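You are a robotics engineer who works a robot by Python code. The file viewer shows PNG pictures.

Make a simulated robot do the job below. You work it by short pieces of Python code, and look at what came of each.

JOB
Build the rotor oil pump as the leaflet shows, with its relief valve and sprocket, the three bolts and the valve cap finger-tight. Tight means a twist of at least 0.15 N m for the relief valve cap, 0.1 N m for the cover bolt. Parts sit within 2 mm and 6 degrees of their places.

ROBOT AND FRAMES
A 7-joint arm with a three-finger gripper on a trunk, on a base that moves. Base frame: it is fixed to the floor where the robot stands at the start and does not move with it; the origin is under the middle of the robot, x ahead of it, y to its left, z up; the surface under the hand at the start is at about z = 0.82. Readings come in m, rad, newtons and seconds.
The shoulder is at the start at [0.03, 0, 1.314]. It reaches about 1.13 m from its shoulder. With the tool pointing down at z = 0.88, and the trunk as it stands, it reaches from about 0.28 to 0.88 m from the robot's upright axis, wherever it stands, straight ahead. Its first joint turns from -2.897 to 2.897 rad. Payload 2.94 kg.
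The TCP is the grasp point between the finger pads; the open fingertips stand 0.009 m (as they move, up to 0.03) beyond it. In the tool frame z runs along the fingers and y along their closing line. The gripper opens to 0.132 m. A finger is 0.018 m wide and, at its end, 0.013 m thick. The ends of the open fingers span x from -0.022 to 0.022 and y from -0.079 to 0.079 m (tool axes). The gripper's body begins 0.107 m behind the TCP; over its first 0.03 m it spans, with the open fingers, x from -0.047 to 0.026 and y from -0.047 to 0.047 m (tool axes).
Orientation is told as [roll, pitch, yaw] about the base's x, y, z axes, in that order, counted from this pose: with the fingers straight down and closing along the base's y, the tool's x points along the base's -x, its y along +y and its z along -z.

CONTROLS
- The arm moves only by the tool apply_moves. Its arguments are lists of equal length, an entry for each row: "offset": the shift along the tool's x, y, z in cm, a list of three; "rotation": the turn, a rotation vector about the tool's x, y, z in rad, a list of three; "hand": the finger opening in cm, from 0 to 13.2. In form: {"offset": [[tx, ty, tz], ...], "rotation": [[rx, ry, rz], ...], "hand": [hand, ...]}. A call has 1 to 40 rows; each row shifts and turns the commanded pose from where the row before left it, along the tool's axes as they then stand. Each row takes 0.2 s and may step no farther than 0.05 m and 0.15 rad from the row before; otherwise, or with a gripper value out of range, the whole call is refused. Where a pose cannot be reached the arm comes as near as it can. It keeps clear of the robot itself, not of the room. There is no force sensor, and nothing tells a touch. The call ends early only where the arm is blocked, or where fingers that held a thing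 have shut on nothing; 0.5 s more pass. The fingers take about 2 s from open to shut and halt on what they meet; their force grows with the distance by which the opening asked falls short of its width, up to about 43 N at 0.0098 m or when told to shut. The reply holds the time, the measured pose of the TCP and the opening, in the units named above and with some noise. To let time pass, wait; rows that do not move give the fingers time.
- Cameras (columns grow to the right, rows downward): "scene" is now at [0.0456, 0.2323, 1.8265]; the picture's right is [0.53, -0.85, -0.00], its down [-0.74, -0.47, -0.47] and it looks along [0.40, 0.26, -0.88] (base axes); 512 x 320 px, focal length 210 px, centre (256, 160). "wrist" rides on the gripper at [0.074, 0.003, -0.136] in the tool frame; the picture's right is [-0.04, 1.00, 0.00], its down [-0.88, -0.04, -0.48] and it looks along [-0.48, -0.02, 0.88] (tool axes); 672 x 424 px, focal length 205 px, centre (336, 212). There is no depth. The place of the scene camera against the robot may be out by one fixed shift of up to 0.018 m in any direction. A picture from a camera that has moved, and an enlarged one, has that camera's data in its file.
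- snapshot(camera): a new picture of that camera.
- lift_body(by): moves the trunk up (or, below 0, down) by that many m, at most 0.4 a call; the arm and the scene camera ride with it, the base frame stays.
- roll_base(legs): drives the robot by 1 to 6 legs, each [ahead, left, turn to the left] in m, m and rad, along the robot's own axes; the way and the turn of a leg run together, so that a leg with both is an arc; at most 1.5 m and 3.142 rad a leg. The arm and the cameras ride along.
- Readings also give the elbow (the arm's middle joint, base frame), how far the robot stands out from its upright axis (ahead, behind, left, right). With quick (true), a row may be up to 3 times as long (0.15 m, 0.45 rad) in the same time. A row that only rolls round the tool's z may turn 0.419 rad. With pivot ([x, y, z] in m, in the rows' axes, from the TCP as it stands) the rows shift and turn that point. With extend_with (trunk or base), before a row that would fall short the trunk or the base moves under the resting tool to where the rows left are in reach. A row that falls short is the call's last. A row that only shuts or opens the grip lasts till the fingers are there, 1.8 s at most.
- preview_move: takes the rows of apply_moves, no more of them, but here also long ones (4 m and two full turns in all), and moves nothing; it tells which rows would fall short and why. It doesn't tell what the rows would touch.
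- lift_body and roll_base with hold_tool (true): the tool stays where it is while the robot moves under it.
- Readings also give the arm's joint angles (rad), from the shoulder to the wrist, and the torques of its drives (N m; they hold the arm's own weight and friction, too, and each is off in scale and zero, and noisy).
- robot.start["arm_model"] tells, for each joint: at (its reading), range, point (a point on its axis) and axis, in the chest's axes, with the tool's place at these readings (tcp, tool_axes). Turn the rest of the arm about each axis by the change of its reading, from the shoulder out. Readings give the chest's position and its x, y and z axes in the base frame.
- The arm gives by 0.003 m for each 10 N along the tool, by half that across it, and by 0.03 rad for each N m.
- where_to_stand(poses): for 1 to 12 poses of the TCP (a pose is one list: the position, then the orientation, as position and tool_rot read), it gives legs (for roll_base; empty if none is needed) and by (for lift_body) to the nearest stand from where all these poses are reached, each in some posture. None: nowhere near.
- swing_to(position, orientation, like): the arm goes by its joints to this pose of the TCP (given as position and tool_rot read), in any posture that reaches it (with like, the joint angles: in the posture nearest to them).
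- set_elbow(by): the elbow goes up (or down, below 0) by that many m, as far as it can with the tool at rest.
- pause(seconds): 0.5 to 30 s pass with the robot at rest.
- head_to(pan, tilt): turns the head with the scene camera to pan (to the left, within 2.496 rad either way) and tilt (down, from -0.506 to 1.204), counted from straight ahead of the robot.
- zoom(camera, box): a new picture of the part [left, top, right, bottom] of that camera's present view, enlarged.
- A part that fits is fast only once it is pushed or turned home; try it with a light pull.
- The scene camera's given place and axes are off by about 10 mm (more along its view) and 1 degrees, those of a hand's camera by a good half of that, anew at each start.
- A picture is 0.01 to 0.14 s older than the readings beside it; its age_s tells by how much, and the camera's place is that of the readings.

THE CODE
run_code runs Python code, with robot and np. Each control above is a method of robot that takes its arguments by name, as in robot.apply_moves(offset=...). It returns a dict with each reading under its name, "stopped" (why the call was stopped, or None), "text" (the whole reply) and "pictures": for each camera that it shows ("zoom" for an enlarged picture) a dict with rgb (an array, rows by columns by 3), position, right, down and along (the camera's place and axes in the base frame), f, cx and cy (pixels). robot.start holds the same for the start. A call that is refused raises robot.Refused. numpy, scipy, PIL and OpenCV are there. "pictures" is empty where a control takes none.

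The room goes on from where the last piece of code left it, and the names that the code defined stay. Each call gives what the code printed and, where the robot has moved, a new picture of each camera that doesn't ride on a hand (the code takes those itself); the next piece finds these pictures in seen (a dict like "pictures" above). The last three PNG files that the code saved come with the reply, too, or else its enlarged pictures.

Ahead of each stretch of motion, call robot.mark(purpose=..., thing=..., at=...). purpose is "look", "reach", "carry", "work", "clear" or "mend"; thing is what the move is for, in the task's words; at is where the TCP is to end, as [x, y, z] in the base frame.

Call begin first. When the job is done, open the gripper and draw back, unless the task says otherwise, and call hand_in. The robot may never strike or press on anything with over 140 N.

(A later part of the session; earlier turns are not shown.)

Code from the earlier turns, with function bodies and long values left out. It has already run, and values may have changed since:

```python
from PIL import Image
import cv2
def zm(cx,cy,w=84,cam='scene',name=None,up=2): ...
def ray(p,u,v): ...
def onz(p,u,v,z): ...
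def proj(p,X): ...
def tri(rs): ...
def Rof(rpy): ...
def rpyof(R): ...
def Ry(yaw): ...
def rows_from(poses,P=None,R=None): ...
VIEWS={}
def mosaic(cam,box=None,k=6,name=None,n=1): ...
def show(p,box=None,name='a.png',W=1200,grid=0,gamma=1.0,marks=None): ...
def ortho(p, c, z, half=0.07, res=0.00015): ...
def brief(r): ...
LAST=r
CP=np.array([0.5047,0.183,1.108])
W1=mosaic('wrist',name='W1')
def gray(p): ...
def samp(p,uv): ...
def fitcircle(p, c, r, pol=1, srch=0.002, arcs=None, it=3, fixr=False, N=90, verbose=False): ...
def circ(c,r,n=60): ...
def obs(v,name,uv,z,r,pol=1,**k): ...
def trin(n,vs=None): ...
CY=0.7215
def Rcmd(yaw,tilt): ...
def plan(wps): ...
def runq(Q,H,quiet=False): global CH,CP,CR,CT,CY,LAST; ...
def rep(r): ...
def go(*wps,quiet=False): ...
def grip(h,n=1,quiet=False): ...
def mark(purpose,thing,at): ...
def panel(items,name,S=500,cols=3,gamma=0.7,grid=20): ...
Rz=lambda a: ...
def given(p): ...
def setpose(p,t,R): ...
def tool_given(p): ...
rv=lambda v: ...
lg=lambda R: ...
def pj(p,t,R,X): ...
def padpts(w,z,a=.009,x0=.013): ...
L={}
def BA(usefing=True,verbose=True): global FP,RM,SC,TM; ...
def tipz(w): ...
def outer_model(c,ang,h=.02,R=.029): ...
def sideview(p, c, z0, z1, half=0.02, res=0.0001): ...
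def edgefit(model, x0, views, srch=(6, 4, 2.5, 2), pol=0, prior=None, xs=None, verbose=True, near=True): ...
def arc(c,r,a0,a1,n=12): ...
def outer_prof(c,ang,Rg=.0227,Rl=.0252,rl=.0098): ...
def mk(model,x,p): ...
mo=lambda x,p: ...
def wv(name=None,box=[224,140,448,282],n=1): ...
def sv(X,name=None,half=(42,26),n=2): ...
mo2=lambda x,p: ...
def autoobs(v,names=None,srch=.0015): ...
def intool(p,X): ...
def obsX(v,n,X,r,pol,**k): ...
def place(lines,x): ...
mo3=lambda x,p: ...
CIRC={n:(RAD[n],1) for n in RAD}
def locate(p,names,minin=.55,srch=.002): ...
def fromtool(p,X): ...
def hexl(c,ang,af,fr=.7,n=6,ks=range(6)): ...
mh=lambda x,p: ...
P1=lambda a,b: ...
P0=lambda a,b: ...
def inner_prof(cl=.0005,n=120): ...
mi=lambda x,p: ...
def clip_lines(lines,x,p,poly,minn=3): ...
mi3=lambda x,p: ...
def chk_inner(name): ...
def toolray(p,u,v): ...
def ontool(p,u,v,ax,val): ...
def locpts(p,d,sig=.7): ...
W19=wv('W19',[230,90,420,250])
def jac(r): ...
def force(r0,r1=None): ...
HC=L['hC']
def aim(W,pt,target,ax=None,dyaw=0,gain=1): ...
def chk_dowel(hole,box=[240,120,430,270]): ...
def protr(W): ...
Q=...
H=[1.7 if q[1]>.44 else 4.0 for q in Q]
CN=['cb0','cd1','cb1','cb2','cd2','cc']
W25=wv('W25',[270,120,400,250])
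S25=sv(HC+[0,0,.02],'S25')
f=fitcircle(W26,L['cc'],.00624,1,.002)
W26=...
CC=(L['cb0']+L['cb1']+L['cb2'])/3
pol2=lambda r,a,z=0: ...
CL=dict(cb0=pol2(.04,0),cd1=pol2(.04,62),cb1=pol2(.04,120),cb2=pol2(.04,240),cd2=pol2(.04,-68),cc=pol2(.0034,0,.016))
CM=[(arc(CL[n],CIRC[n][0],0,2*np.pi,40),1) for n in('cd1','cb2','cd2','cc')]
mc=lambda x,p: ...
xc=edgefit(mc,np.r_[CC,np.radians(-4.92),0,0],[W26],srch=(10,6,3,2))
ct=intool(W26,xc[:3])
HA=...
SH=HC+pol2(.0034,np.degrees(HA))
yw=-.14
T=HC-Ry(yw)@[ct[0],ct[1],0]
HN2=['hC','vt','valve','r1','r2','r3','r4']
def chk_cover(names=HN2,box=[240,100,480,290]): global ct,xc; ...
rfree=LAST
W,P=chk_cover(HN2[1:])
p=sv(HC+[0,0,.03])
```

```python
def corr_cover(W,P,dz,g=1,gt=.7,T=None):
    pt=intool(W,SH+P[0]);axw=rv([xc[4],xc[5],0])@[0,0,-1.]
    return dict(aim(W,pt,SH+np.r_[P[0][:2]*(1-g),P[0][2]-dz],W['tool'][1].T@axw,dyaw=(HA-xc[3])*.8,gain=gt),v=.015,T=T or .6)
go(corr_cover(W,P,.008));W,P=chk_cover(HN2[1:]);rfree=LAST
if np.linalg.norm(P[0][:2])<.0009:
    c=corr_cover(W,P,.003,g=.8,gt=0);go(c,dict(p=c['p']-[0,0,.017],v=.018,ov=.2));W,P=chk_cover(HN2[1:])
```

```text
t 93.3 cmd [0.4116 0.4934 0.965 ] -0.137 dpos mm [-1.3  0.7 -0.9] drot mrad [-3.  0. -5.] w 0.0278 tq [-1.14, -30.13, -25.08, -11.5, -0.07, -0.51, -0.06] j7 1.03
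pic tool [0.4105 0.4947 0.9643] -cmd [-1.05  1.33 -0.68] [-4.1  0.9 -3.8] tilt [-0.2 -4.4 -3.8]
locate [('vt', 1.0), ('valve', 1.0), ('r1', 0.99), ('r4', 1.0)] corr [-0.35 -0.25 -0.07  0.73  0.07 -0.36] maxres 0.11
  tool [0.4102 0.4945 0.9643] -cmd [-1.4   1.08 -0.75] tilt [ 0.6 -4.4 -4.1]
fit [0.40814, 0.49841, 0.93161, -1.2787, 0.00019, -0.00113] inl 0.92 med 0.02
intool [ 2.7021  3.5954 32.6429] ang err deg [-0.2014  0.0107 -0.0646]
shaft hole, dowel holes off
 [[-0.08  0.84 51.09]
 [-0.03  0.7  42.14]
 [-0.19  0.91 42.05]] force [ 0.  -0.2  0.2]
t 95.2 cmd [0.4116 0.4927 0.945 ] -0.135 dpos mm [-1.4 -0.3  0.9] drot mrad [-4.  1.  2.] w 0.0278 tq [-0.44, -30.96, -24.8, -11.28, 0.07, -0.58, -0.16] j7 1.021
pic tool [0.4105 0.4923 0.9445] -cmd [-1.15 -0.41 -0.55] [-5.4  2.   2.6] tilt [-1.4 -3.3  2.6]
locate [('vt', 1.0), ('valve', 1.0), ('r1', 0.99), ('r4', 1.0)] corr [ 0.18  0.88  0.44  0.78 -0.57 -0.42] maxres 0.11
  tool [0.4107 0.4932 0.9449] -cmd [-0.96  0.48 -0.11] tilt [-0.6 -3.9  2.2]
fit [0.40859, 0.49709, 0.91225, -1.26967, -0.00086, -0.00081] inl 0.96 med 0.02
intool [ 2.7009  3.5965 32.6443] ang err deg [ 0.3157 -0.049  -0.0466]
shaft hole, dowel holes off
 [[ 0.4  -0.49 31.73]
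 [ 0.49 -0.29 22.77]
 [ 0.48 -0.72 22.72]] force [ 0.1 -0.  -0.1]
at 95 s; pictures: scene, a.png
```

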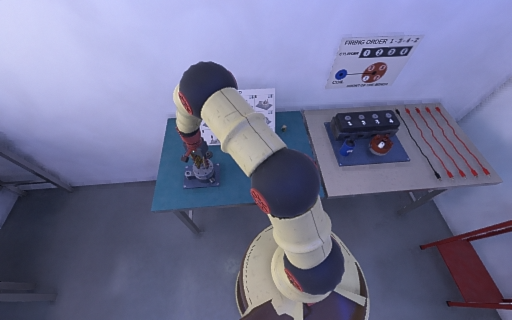

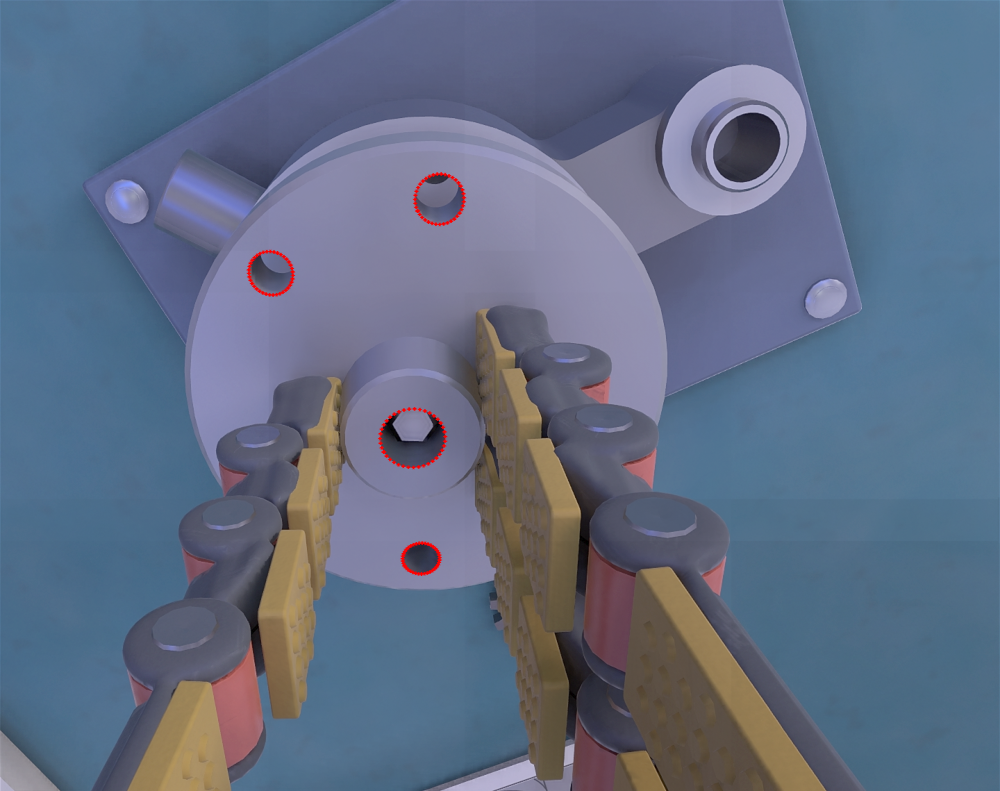

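```python
c=corr_cover(W,P,.002,g=.5,gt=0);c['yaw']=CY-.002;go(c,dict(p=c['p']-[0,0,.0062],v=.012,ov=.2));W,P=chk_cover(HN2[1:])
if np.abs(P[1:,:2]).max()<.0008 and P[1,2]<.0155:
    c=corr_cover(W,P,.0045,g=.5,gt=0);c['yaw']=CY;go(c);W,P=chk_cover(HN2[1:])
```

```text
t 96.4 cmd [0.4114 0.4929 0.9368] -0.137 dpos mm [-0.2  0.9 -0.3] drot mrad [-4.  1.  4.] w 0.0278 tq [-1.37, -31.4, -24.76, -11.18, 0.03, -0.51, -0.08] j7 1.019
pic tool [0.4099 0.4948 0.9351] -cmd [-1.51  1.88 -1.7 ] [-4.2  2.5  4.1] tilt [-0.2 -2.9  4.1]
locate [('vt', 1.0), ('valve', 1.0), ('r1', 0.96), ('r4', 1.0)] corr [ 0.61 -1.79  0.57 -0.62 -0.1  -0.28] maxres 0.05
  tool [0.4105 0.493  0.9357] -cmd [-0.89  0.09 -1.12] tilt [-0.9 -3.   3.8]
fit [0.40844, 0.49693, 0.90303, -1.27006, -0.00177, -0.00148] inl 1.0 med 0.02
intool [ 2.6864  3.5985 32.6432] ang err deg [ 0.2934 -0.1016 -0.0845]
shaft hole, dowel holes off
 [[ 0.26 -0.65 22.52]
 [ 0.35 -0.47 13.59]
 [ 0.33 -0.87 13.51]] force [ 0.7 -0.1 -0.6]
at 96 s; pictures: scene, a.png
```

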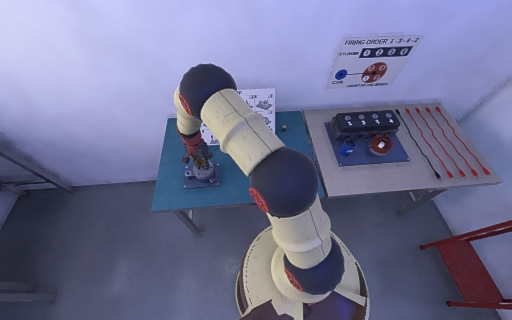

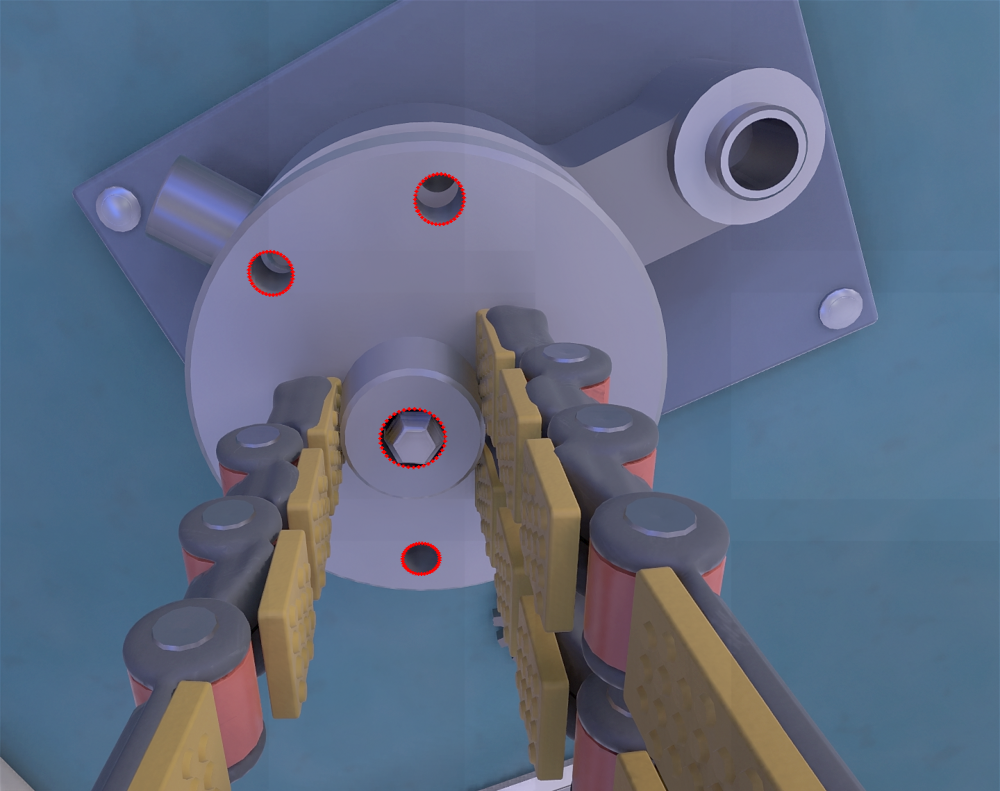

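```python
c=corr_cover(W,P,.001,g=1,gt=0,T=.4);c['yaw']=CY-.005;go(c,dict(p=c['p']-[0,0,.003],T=.5,ov=.15));W,P=chk_cover(HN2[1:])
if np.abs(P[1:,:2]).max()<.0006 and P[1,2]<.011:
    c=corr_cover(W,P,P[1,2]+.001,g=.4,gt=0,T=1.0);c['yaw']=CY;go(c);W,P=chk_cover(HN2[1:])
```

```text
t 97.5 cmd [0.4112 0.4936 0.9328] -0.142 dpos mm [ 0.2  0.6 -0.2] drot mrad [-6.  5.  2.] w 0.0278 tq [-0.33, -30.65, -25.53, -11.44, 0.16, -0.52, -0.13] j7 1.033
pic tool [0.4114 0.4935 0.9326] -cmd [ 0.27 -0.11 -0.22] [-8.1  2.2  0.5] tilt [-4.1 -3.1  0.5]
locate [('vt', 1.0), ('valve', 1.0), ('r1', 0.97), ('r4', 1.0)] corr [-0.84  0.66  0.37  0.86 -0.43  0.06] maxres 0.09
  tool [0.4106 0.4941 0.9329] -cmd [-0.56  0.55  0.14] tilt [-3.3 -3.5  0.6]
fit [0.40855, 0.49797, 0.90034, -1.27835, -0.00265, -0.00167] inl 0.94 med 0.01
intool [ 2.6967  3.5964 32.5921] ang err deg [-0.1817 -0.152  -0.0958]
shaft hole, dowel holes off
 [[ 0.34  0.38 19.83]
 [ 0.4   0.22 10.91]
 [ 0.24  0.41 10.83]] force [ 0.4 -0.1 -0.8]
t 98.8 cmd [0.411  0.4934 0.9209] -0.142 dpos mm [-0.5 -0.   1.6] drot mrad [-4.  2.  2.] w 0.0278 tq [-0.23, -27.43, -22.21, -9.09, 0.0, -0.07, -0.08] j7 1.031
pic tool [0.4105 0.4934 0.923 ] -cmd [-0.58 -0.07  2.1 ] [-4.2 -0.1 -0. ] tilt [-0.2 -5.5  0. ]
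locate [('vt', 0.81), ('valve', 1.0), ('r1', 0.99), ('r4', 1.0)] corr [-0.49 -0.21 -1.   -0.43  0.38  0.59] maxres 0.21
  tool [0.41   0.4932 0.922 ] -cmd [-1.07 -0.28  1.1 ] tilt [-0.6 -5.1  0.6]
fit [0.40797, 0.49709, 0.88933, -1.27846, 1e-05, 0.00066] inl 0.92 med 0.01
intool [ 2.6915  3.6062 32.6613] ang err deg [-0.1881  0.0008  0.0378]
shaft hole, dowel holes off
 [[-0.25 -0.48  8.8 ]
 [-0.22 -0.61 -0.22]
 [-0.38 -0.42 -0.18]] force [0.9 1.7 3.9]
at 99 s; pictures: scene, a.png
```

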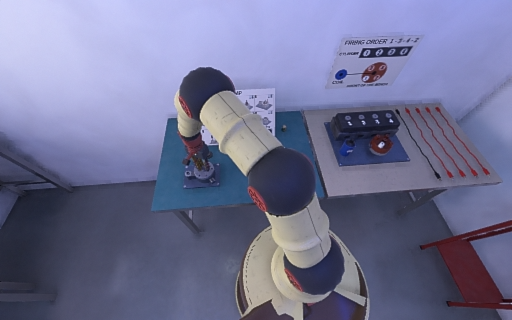

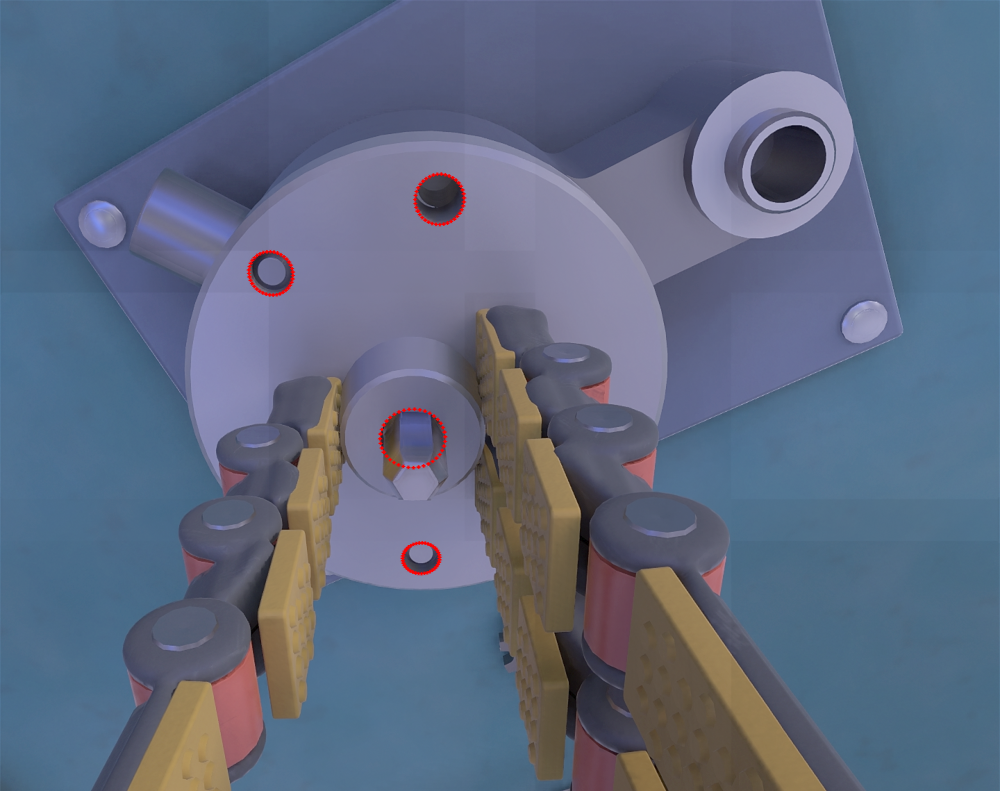

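```python
mark('work','cover',CP+[.0003,.0006,.001])
go(dict(p=CP+[.0005,.0008,0],T=.4),dict(p=CP+[.0005,.0008,-.003],T=.5,ov=.1));W,P=chk_cover(HN2[1:])
# bolt heads
def boltlines(p,x,af=.013,h=.0105,ch=.0012):
    d=p['position'][:2]-x[:2];az=np.arctan2(d[1],d[0]);out=[]
    for k in range(6):
        c=np.cos(x[3]+k*np.pi/3-az)
        if c<-.1: out+=hexl([0,0,-.0002],0,af,.6,6,[k])
        elif c>.1: out+=hexl([0,0,-h],0,af,.8,6,[k])
    return out
for n,v in [('bolt1','W10'),('bolt2','W16'),('bolt2','W21'),('bolt3','W21'),('bolt3','W16')]:
    x0=np.r_[L[n],np.radians(107),.013,.0105];mb=lambda x,p:place(boltlines(p,x0,x[4],x[5]),[*x[:4],0,0])
    x=edgefit(mb,x0,[VIEWS[v]],srch=(5,3,2),pol=1,prior=[.001,.001,.00005,.2,.001,.0005]);print(n,v,np.degrees(x[3]),(x[:3]-L[n])*1e3)
panel([(VIEWS[v],proj(VIEWS[v],x[:3]),90,[mk(mb,x,VIEWS[v])]),(W1,(2130,1935),40),(W1,(2222,1870),70)],'b.png',S=500,grid=0)
```

```text
t 99.7 cmd [0.4115 0.4942 0.9179] -0.142 dpos mm [-0.9 -0.8  4.6] drot mrad [-4.  4.  4.] w 0.0278 tq [-1.58, -24.17, -20.47, -9.54, 0.23, -1.11, -0.04] j7 1.03
pic tool [0.4105 0.4933 0.923 ] -cmd [-1.04 -0.9   5.12] [-4.5  1.1  0.2] tilt [-0.5 -4.3  0.2]
locate [('vt', 0.71), ('valve', 1.0), ('r1', 0.99), ('r4', 1.0)] corr [-0.42 -0.16 -1.01 -0.43  0.37  0.58] maxres 0.27
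  tool [0.4101 0.4932 0.922 ] -cmd [-1.45 -1.06  4.1 ] tilt [-0.9 -3.9  0.8]
fit [0.40805, 0.49708, 0.88931, -1.27846, -0.0006, 0.00048] inl 0.94 med 0.02
intool [ 2.6793  3.5865 32.6831] ang err deg [-0.188  -0.0342  0.0276]
shaft hole, dowel holes off
 [[-0.17 -0.5   8.79]
 [-0.13 -0.64 -0.22]
 [-0.29 -0.45 -0.18]] force [-0.1 -2.5 11.9]
fit [0.57772, 0.20408, 0.86186, 1.85843, 0.01273, 0.01004] inl 0.94 med 0.21
bolt1 W10 106.48034813770121 [ 0.2812 -0.37    0.0002]
fit [0.59055, 0.16235, 0.86196, 1.865, 0.01305, 0.01032] inl 1.0 med 0.19
bolt2 W16 106.85688768400891 [0.3127 0.0999 0.    ]
fit [0.59043, 0.16276, 0.86196, 1.86787, 0.01265, 0.01044] inl 0.96 med 0.17
bolt2 W21 107.02086560264051 [0.1917 0.5058 0.0004]
fit [0.60338, 0.12035, 0.86202, 1.86775, 0.01295, 0.01042] inl 1.0 med 0.16
bolt3 W21 107.01416214787594 [0.1627 0.2116 0.0001]
fit [0.60351, 0.11997, 0.86202, 1.85555, 0.0128, 0.01048] inl 1.0 med 0.13
bolt3 W16 106.31518280385755 [ 0.2912 -0.1657  0.0002]
at 100 s; pictures: scene, a.png, b.png
```

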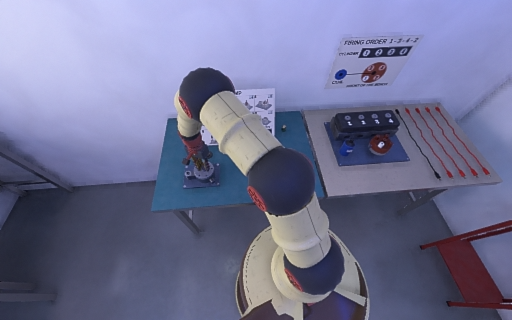

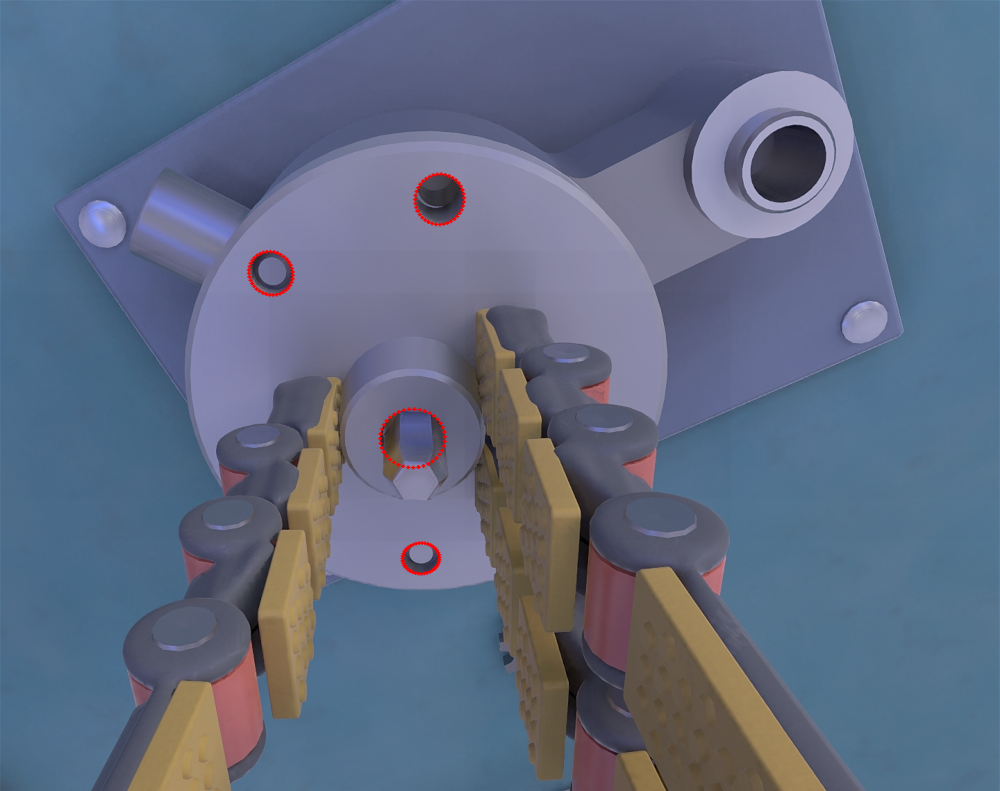

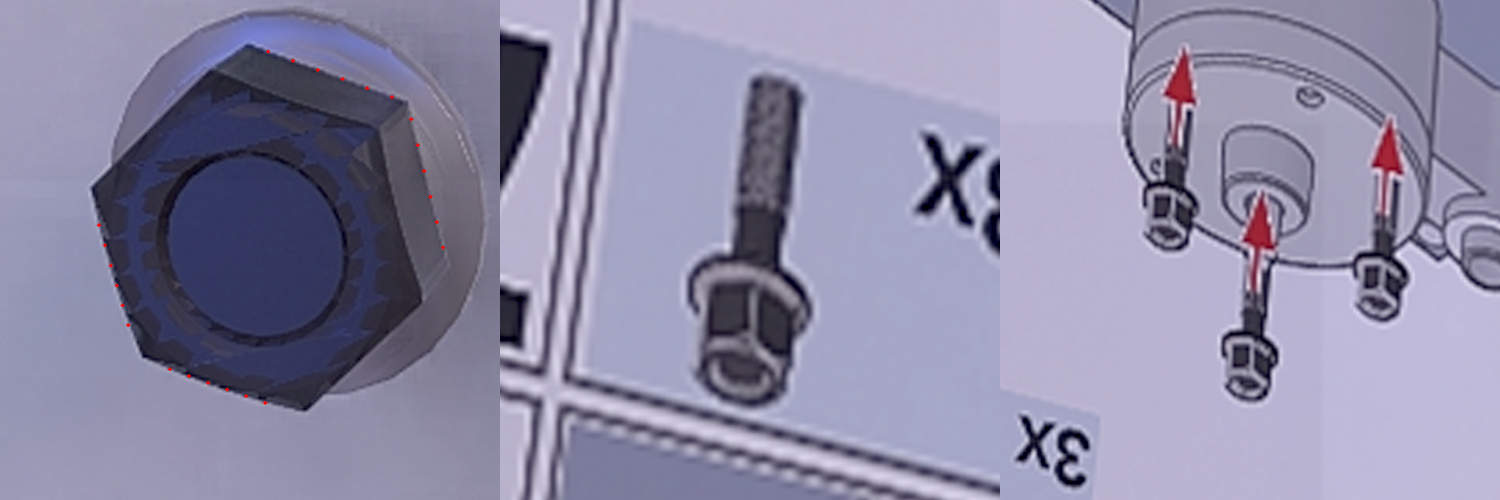

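```python
xcov=xc.copy()
mark('clear','cover',[CP[0],CP[1],.963])
go(dict(p=CP+[0,0,.0035],hand=3.6,T=.5),dict(p=[CP[0],CP[1],.963],v=.06),quiet=True)
W27=wv('W27',[240,100,480,290]);locate(W27,HN2[1:])
xcov=edgefit(mc,xcov,[W27]);print((xcov[:3]-HC)*1e3,np.degrees(xcov[3:]-[HA,0,0]))
for n in CL: L['k'+n]=place([CL[n][None]],xcov)[0][0];CIRC['k'+n]=CIRC[n]
B=L['bolt1'];yw=np.radians(16.8)
mark('reach','cover bolt',[B[0],B[1],.882])
Q,H=plan([dict(p=[B[0],B[1],.955],yaw=yw,tilt=[.005,-.003],v=.16),dict(p=[B[0],B[1],.903],v=.05,ov=.6)]);runq(Q,[2.2]*len(Q))
W28=wv('W28',[250,130,400,250])
def fitbolt(W,c,ang,sig_z=.00005):
    x0=np.r_[c,ang];mb=lambda x,p:place(boltlines(p,x0,.0129,.0104),[*x[:4],0,0])
    x=edgefit(mb,x0,[W],srch=(12,6,3,2),pol=1,prior=[.002,.002,sig_z,.2]);return x,mk(mb,x,W)
xb,m=fitbolt(W28,B,np.radians(106.8));print(intool(W28,xb[:3])*1e3,np.degrees(xb[3]))
show(W28,name='a.png',gamma=.7,W=900,marks=[m,proj(W28,np.array(list(L.values())))])
def toolplane(W,x,y0=-.04,y1=.04,z0=-.02,z1=.035,res=.0001):
    Y,Z=np.meshgrid(np.arange(y0,y1,res),np.arange(z0,z1,res));t,R=W['tool'];uv=proj(W,np.stack([0*Y+x,Y,Z],-1)@R.T+t).astype(np.float32)-.5
    im=cv2.remap(W['rgb'],uv[...,0],uv[...,1],cv2.INTER_CUBIC);im=(255*(im/255)**.6).astype(np.uint8);im[::50,::5]=255;im[::5,::50]=255;return im
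Image.fromarray(np.hstack([toolplane(W19,.009),toolplane(W19,.022)])).save('b.png')
```

```text
pic tool [0.41   0.4958 0.9641] -cmd [-1.51  1.53  1.12] [-5.   2.4  1.4] tilt [-1.  -2.9  1.5]
locate [('vt', 1.0), ('valve', 1.0), ('r1', 0.99), ('r4', 1.0)] corr [ 0.79 -0.3  -0.33 -0.01 -0.9  -0.19] maxres 0.13
  tool [0.4108 0.4955 0.9638] -cmd [-0.71  1.23  0.79] tilt [-1.  -3.8  1.3]
fit [0.40812, 0.49702, 0.88931, -1.27549, 0.00049, 0.00116] inl 0.9 med 0.03
[-0.0894 -0.5493 15.7914] [-0.0178  0.0281  0.0667]
t 105.1 cmd [0.5774 0.2045 0.903 ] 0.293 dpos mm [-1.9  0.1  1.1] drot mrad [-2. -0. -2.] w 0.022 tq [-0.61, -28.69, -22.57, -8.99, 0.09, -0.52, -0.1] j7 0.024
pic tool [0.5749 0.2041 0.9033] -cmd [-2.52 -0.4   0.3 ] [-2.8  2.2 -2. ] tilt [ 2.2 -0.8 -2. ]
fit [0.57715, 0.20381, 0.86186, 1.85088] inl 0.54 med 0.47
[-2.0062 -0.9567 41.4382] 106.04777363127555
at 105 s; pictures: scene, a.png, b.png
```

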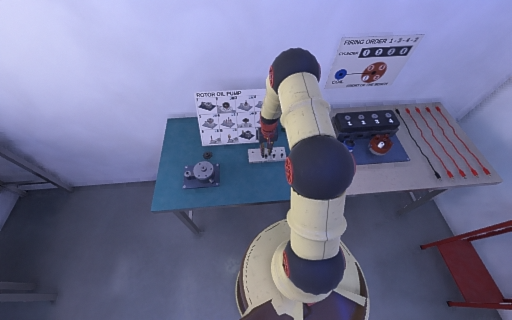

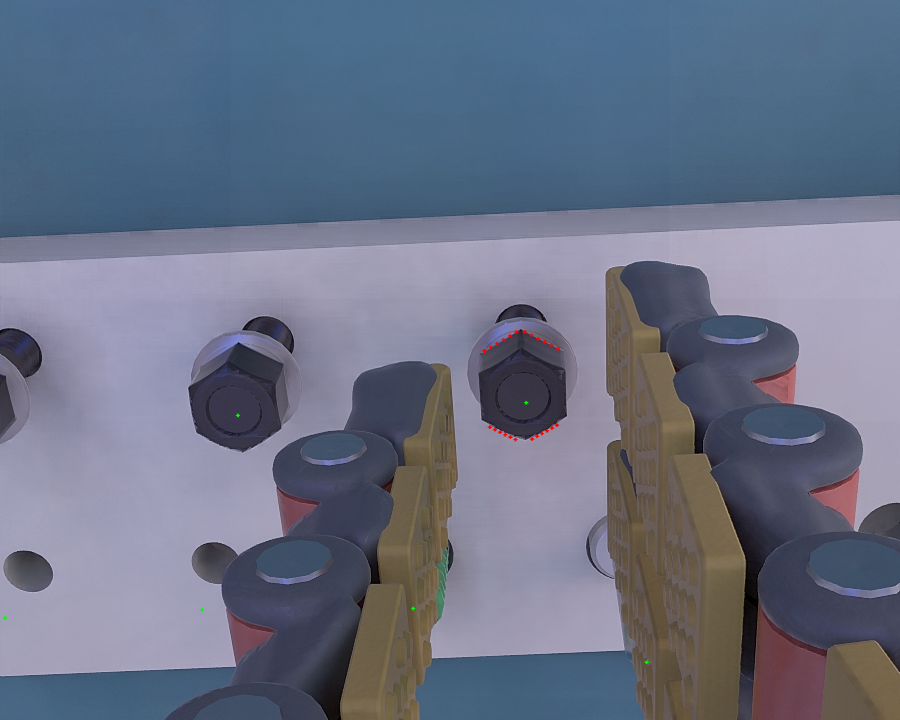

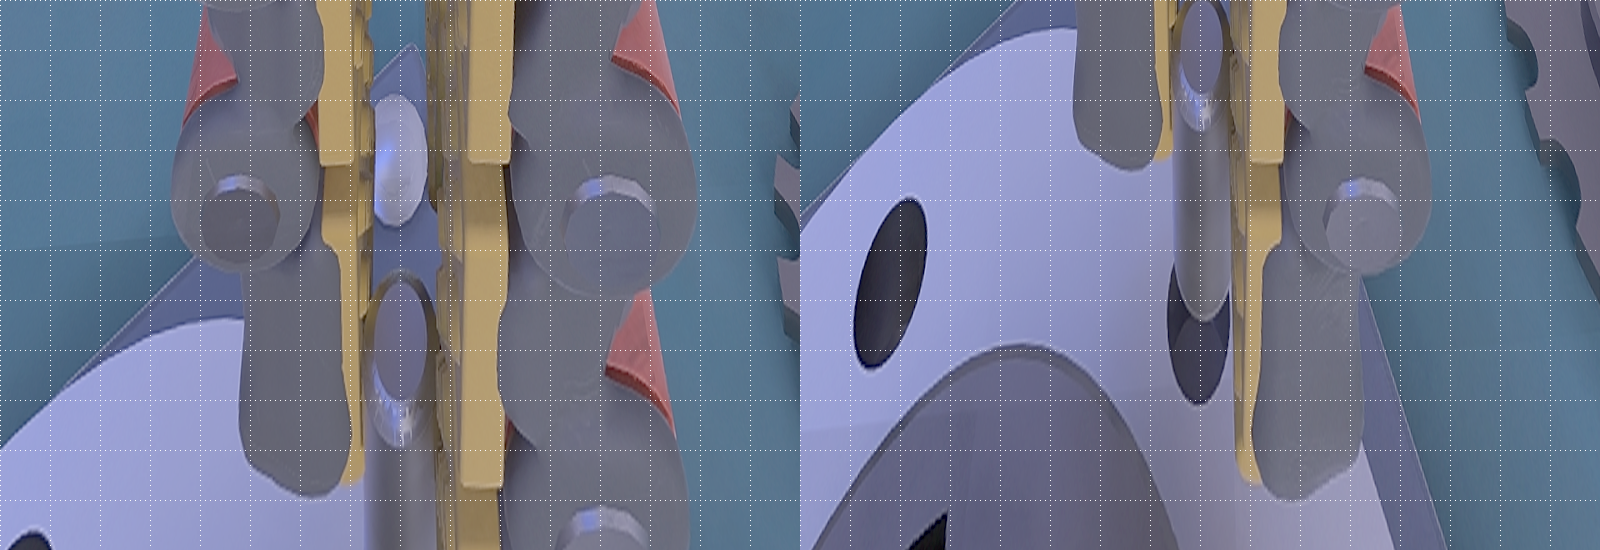

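```python
locpts(W28,dict(bolt1=(523,397),bolt2=(234,410)));print(intool(W28,B)*1e3)
go(dict(aim(W28,[0,.0004,.0199],B),v=.03))
W29=wv('W29',[250,130,400,250])
panel([(W29,proj(W29,L[n]),h,[proj(W29,L[n])]) for n,h in[('bolt2',80),('bolt1',110)]],'a.png',S=700,cols=2,grid=20)
```

```text
corr [ 0.72  0.71  0.1   0.09 -0.05 -0.01] res [-0.1  0.2  0.2 -0.1]
  tool [0.5756 0.2048 0.9034] -cmd [-1.8   0.31  0.4 ] tilt [ 2.3 -0.9 -2. ]
[-1.5752 -0.8973 41.5398]
t 106.3 cmd [0.5793 0.2037 0.8814] 0.293 dpos mm [-1.8  0.6  0.9] drot mrad [-2. -0. -2.] w 0.0216 tq [-1.26, -28.6, -22.34, -8.95, 0.02, -0.4, -0.04] j7 0.021
pic tool [0.5772 0.2044 0.8812] -cmd [-2.16  0.64 -0.11] [-3.7  1.3 -4.4] tilt [ 1.3 -1.7 -4.4]
at 106 s; pictures: scene, a.png
```

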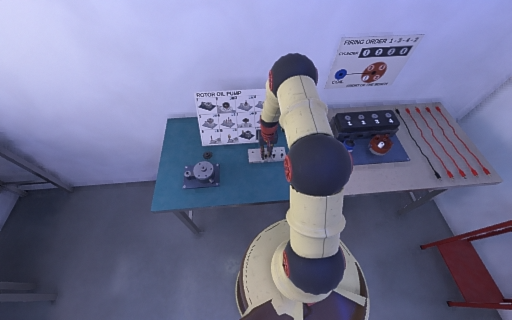

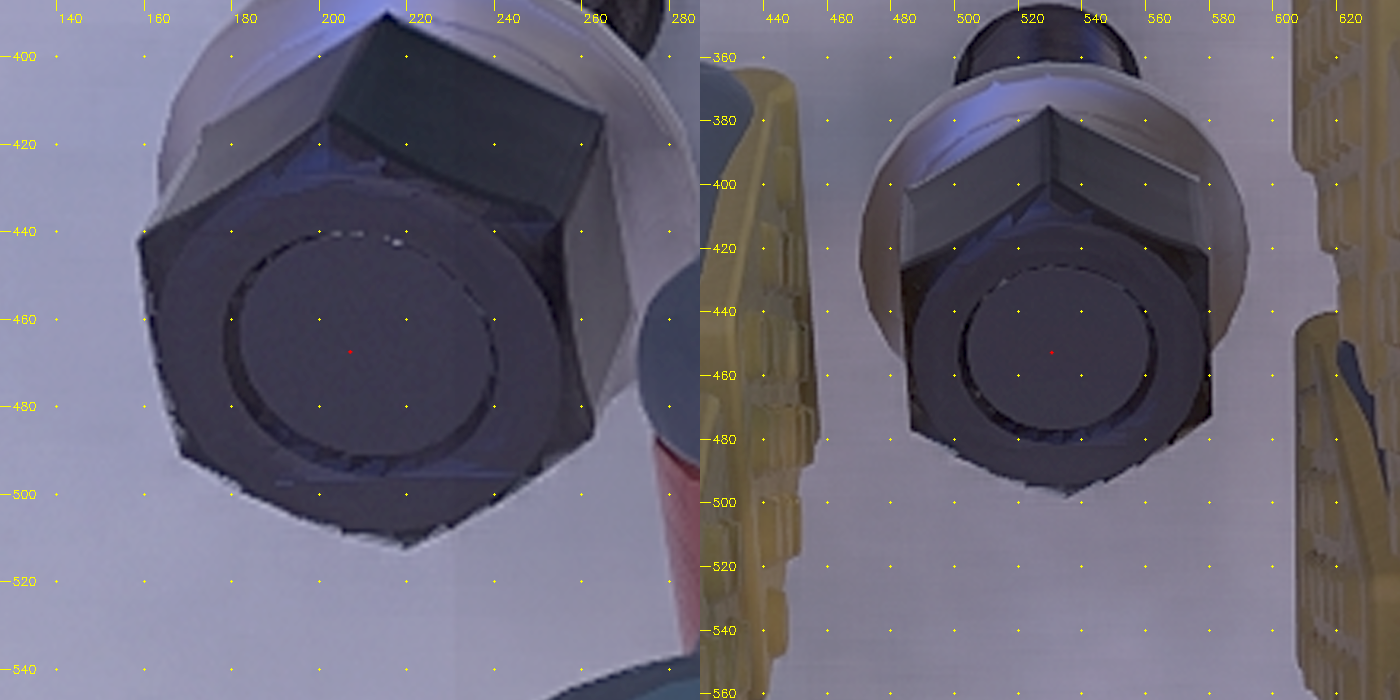

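```python
locpts(W29,dict(bolt1=(532.5,451.5),bolt2=(210.5,466)));bt=intool(W29,B);print(bt*1e3)
grip(0.6,2)
W30=wv('W30',[250,130,400,250])
panel([(W30,proj(W30,L[n]),h,[proj(W30,L[n])]) for n,h in[('bolt2',80),('bolt1',110)]],'a.png',S=700,cols=2,grid=20)
```

```text
corr [ 0.01 -0.31  0.55 -0.06 -0.02 -0.  ] res [ 0.2 -0.  -0.3  0. ]
  tool [0.5772 0.204  0.8818] -cmd [-2.15  0.33  0.43] tilt [ 1.2 -1.7 -4.4]
[-0.3137  0.3057 19.931 ]
t 107.4 cmd [0.5793 0.2037 0.8814] 0.293 dpos mm [-1.6  0.5  2. ] drot mrad [-3. -1. -2.] w 0.0125 tq [-1.24, -26.83, -20.97, -7.76, 0.3, -0.39, -0.2] j7 0.028
pic tool [0.5788 0.2037 0.8831] -cmd [-0.56 -0.01  1.74] [-3.5  0.5 -4.1] tilt [ 1.5 -2.5 -4.1]
at 107 s; pictures: scene, a.png
```

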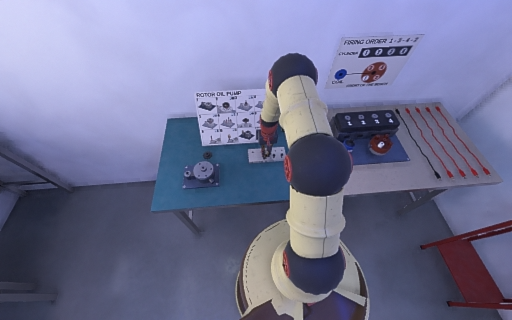

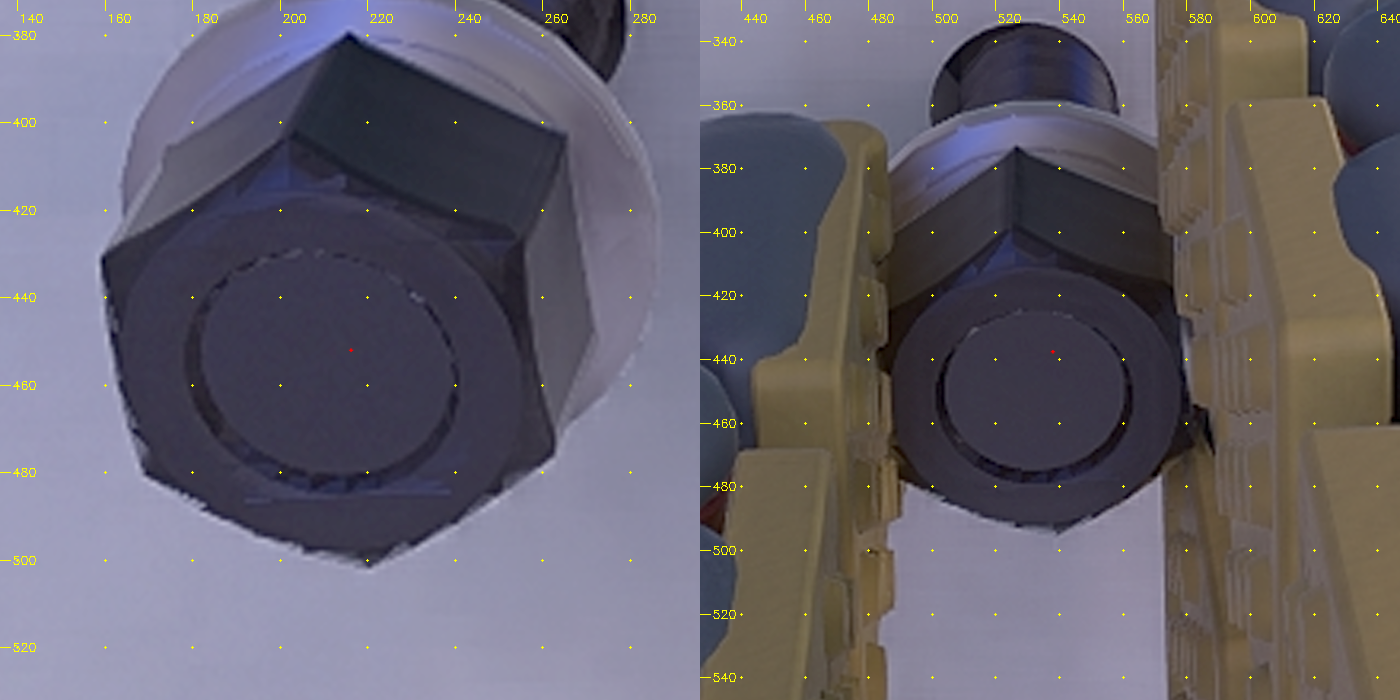

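```python
locpts(W30,dict(bolt2=(210.5,455)));print(ontool(W30,532.5,450,2,bt[2])*1e3,intool(W30,B)*1e3)
yw=np.radians(68);T=L['kcb1']-Ry(yw)@[0,.0004,0]
mark('carry','cover bolt',[T[0],T[1],.925])
go(dict(p=[CP[0]-.0005,CP[1],.902],v=.04),dict(p=[CP[0],CP[1],.985],v=.09,ov=.2),dict(p=[T[0],T[1],.985],yaw=yw,tilt=[.005,-.001],v=.16,ov=.6),dict(p=[T[0],T[1],.959],v=.04,ov=.3))
HN3=['kcb0','kcb1','kcb2','vt','valve','r1','r2','r3','r4']
W31=wv('W31',[250,90,480,260]);locate(W31,HN3)
S31=sv(L['kcb1']+[0,0,.01]);locate(S31,HN3)
show(W31,name='a.png',gamma=.7,W=900)
X=fromtool(W31,[0,.0004,.035])
panel([(W31,proj(W31,X),110),(S31,proj(S31,X),50)],'b.png',S=800,cols=2,grid=20)
```

```text
corr [-0.44  0.64 -0.33  0.06  0.03 -0.02] res [ 0.1 -0.1]
  tool [0.5783 0.2044 0.8828] -cmd [-1.    0.64  1.41] tilt [ 1.6 -2.4 -4.1]
[-0.0889  0.2822 19.931 ] [ 0.8886  0.3382 20.9049]
t 111.8 cmd [0.4358 0.5261 0.959 ] 1.187 dpos mm [-0.6  0.2 -0.4] drot mrad [-2. -1. -4.] w 0.0125 tq [-1.1, -31.3, -24.46, -11.37, -0.02, -0.42, -0.03] j7 -0.3
pic tool [0.435  0.5274 0.9581] -cmd [-0.79  1.29 -0.91] [-3.2 -1.1 -2.8] tilt [ 1.8 -2.1 -2.8]
locate [('kcb0', 1.0), ('kcb1', 0.63), ('kcb2', 1.0), ('vt', 1.0), ('valve', 1.0), ('r2', 1.0), ('r3', 0.91)] corr [ 0.26 -0.7   0.53  2.06  1.86 -0.85] maxres 0.39
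  tool [0.4353 0.5267 0.9586] -cmd [-0.53  0.59 -0.38] tilt [ 3.9 -0.3 -3.6]
locate [('kcb0', 1.0), ('kcb1', 0.73), ('kcb2', 1.0), ('vt', 1.0), ('valve', 1.0), ('r1', 0.87), ('r2', 1.0), ('r3', 1.0), ('r4', 1.0)] corr [ 0.13  0.04 -0.11  0.06 -0.12 -0.13] maxres 0.33
at 112 s; pictures: scene, a.png, b.png
```

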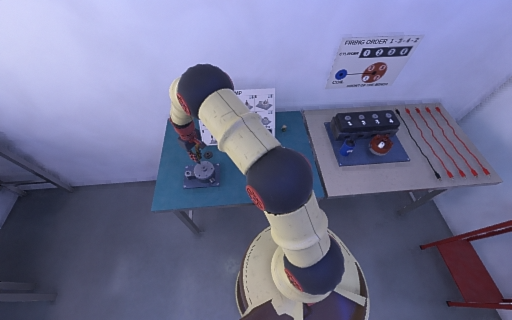

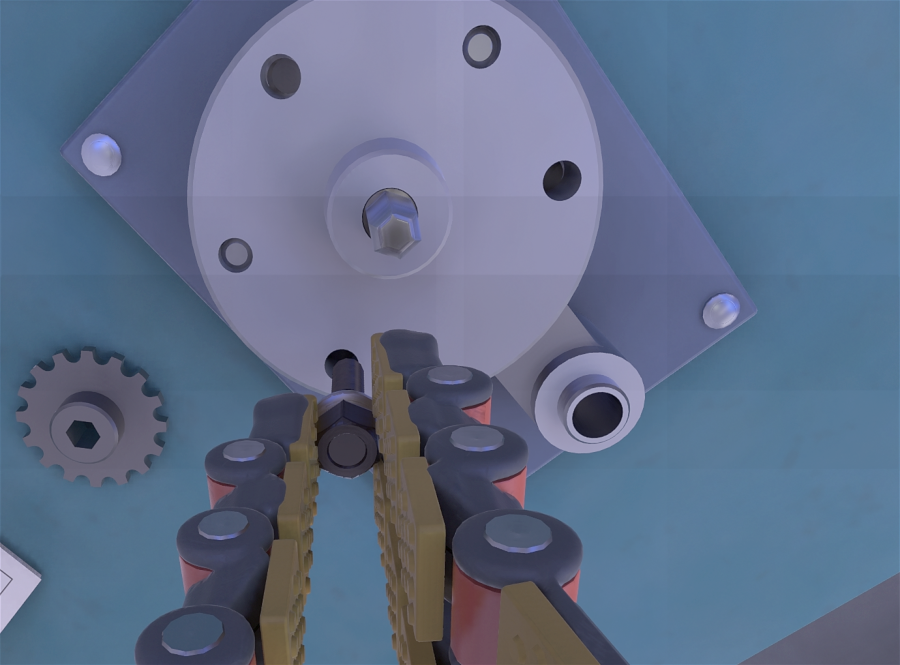

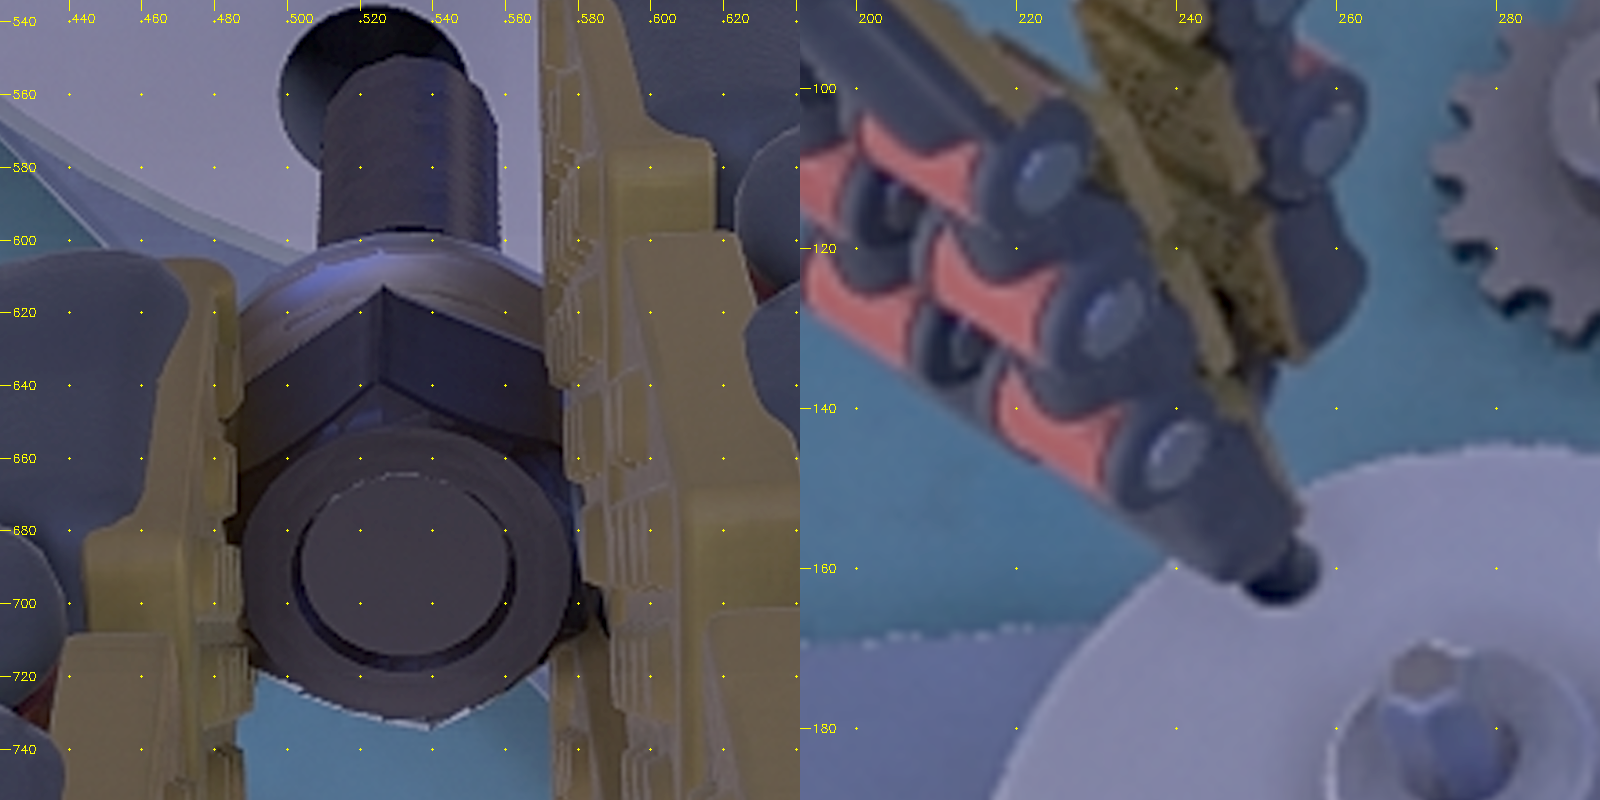

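```python
zt=.0209
btop=ontool(W31,532.5,689.5,2,zt);bmid=ontool(W30,533,334.3,2,zt+.0293)-[.00375,0,0];print(btop*1e3,bmid*1e3)
print('before grip',ontool(W29,532.5,451.5,2,bt[2])*1e3,ontool(W29,529,343,2,bt[2]+.0293)*1e3,'washer',ontool(W29,530,362,2,bt[2]+.012)*1e3,'now',ontool(W31,531,598,2,zt+.012)*1e3)
ax=(bmid-btop)/np.linalg.norm(bmid-btop)
for Lb in(.036,.038,.040,.042,.044):
    q=ontool(W31,534,549.5,2,zt+Lb)-[.00375,0,0];print(Lb,q*1e3,(btop+ax*Lb)*1e3,'width',(ontool(W31,557,570,2,zt+Lb)-ontool(W31,510.5,570,2,zt+Lb))[1]*1e3)
print(intool(W31,L['kcb1'])*1e3)
```

```text
[-0.4822  0.2832 20.9   ] [ 1.49   1.013 50.2  ]
before grip [-0.3153  0.2742 19.931 ] [ 4.1981  0.3392 49.231 ] washer [ 7.9359  0.3956 31.931 ] now [ 8.1514  0.5588 32.9   ]
0.036 [ 3.1749  1.3374 56.9   ] [ 1.9347  1.1776 56.8076] width 7.488670868185162
0.038 [ 2.4723  1.3459 58.9   ] [ 2.069   1.2273 58.8025] width 7.568555276992328
0.04 [ 1.7697  1.3544 60.9   ] [ 2.2033  1.277  60.7974] width 7.648439685799494
0.042 [ 1.0671  1.3628 62.9   ] [ 2.3375  1.3266 62.7922] width 7.728324094606661
0.044 [ 0.3645  1.3713 64.9   ] [ 2.4718  1.3763 64.7871] width 7.808208503413827
[ 0.6056 -0.3993 69.3189]
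at 112 s; pictures: none, as the robot has not moved
```

```python
btip=np.array([.00155,.00136,.0615]);ax=(btip-btop)/np.linalg.norm(btip-btop)
def chk_bolt(hole,box=[250,90,480,260],names=None,h=110):
    W=wv('Wb',box);locate(W,[n for n in (names or HN3) if n!=hole],minin=.75)
    e=fromtool(W,btip)-L[hole];print('tip off',(e*1e3).round(2),'top off',((fromtool(W,btop)-L[hole])*1e3).round(2),'force',force(rfree))
    panel([(W,proj(W,fromtool(W,btop+[0,0,.012])),h,[proj(W,fromtool(W,btop))])],'b.png',S=600,cols=1,grid=20);return W,e
go(dict(aim(W31,btip,L['kcb1']+[0,.0002,.002],ax),T=1.0));rfree=LAST;W,e=chk_bolt('kcb1')
```

```text
t 113.1 cmd [0.4351 0.5245 0.9532] 1.187 dpos mm [-1.4  0.1 -0.6] drot mrad [ 0.  1. -4.] w 0.0125 tq [0.12, -29.79, -24.25, -11.6, 0.12, -0.46, -0.09] j7 -0.278
pic tool [0.4343 0.5249 0.953 ] -cmd [-0.84  0.34 -0.23] [-1.2  1.2 -5.4] tilt [ 36.  -43.1  -5.4]
locate [('kcb0', 1.0), ('kcb2', 1.0), ('vt', 1.0), ('valve', 1.0), ('r2', 1.0), ('r3', 0.98)] corr [-0.45  0.1  -0.37  0.69  1.58  0.83] maxres 0.37
  tool [0.4339 0.525  0.9526] -cmd [-1.29  0.43 -0.6 ] tilt [ 36.7 -41.5  -4.6]
tip off [-0.87  0.07  1.78] top off [-0.79  0.05 42.44] force [-0. -0. -0.]
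at 113 s; pictures: scene, b.png
```

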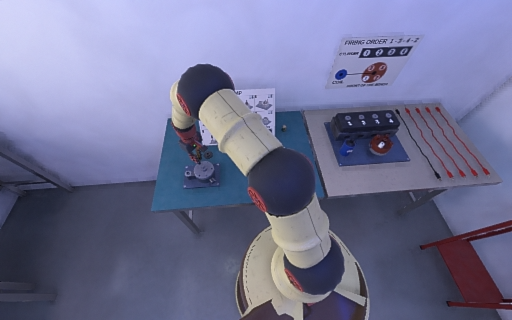

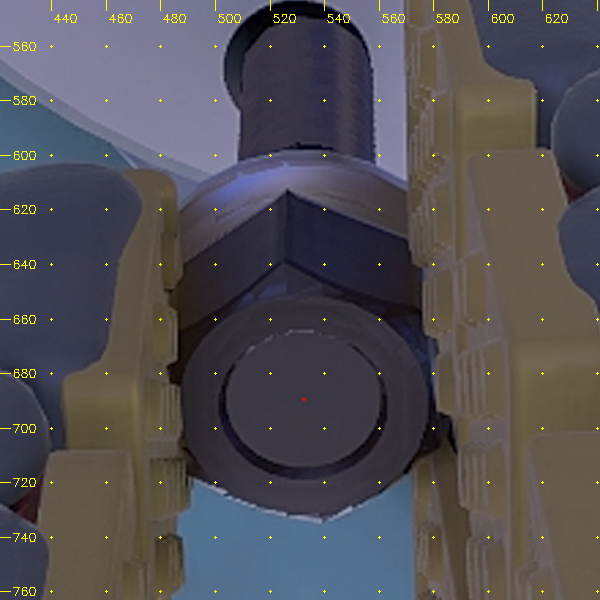

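```python
p0=CP+[.0008,.0002,0];go(dict(p=p0-[0,0,.0012],T=.5),dict(p=p0-[0,0,.007],v=.012,ov=.15));W,e=chk_bolt('kcb1')
if e[2]<-.004:
    go(dict(p=CP+np.r_[([.0001,.0005]-e[:2])*.6,-.0145],v=.015));W,e=chk_bolt('kcb1')
```

```text
t 114.4 cmd [0.4359 0.5247 0.9462] 1.187 dpos mm [-1.5  0.5  0.4] drot mrad [ 0.  1. -4.] w 0.0125 tq [-0.14, -29.37, -23.68, -10.94, 0.04, -0.54, -0.11] j7 -0.279
pic tool [0.4344 0.5246 0.9458] -cmd [-1.55 -0.13 -0.43] [-2.4  1.6 -3.1] tilt [ 34.9 -42.7  -3.1]
locate [('kcb0', 1.0), ('kcb2', 1.0), ('vt', 1.0), ('valve', 1.0), ('r2', 1.0), ('r3', 1.0)] corr [ 0.32  0.37  0.11  1.34  1.45 -1.17] maxres 0.31
  tool [0.4347 0.525  0.9459] -cmd [-1.23  0.24 -0.32] tilt [ 36.3 -41.2  -4.3]
tip off [-0.03  0.04 -4.94] top off [ 0.05  0.05 35.72] force [-0.2  0.   1.4]
t 115.9 cmd [0.436  0.525  0.9317] 1.187 dpos mm [-1.3  1.8 -2.1] drot mrad [-3.  2. -4.] w 0.0125 tq [-0.61, -30.97, -24.0, -10.74, 0.01, -0.45, -0.1] j7 -0.278
pic tool [0.434  0.5257 0.929 ] -cmd [-2.01  0.73 -2.69] [-2.2  3.5 -2.8] tilt [ 35.1 -40.7  -2.8]
locate [('kcb0', 1.0), ('kcb2', 1.0), ('vt', 1.0), ('valve', 1.0), ('r2', 1.0), ('r3', 0.87)] corr [ 1.03  0.04  0.69  0.85  0.2  -1.41] maxres 0.32
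  tool [0.435  0.5258 0.9297] -cmd [-0.99  0.77 -2.  ] tilt [ 35.9 -40.5  -4.3]
tip off [  0.25   0.83 -21.12] top off [ 0.37  0.84 19.55] force [ 0.5  0.5 -0.5]
at 116 s; pictures: scene, b.png
```

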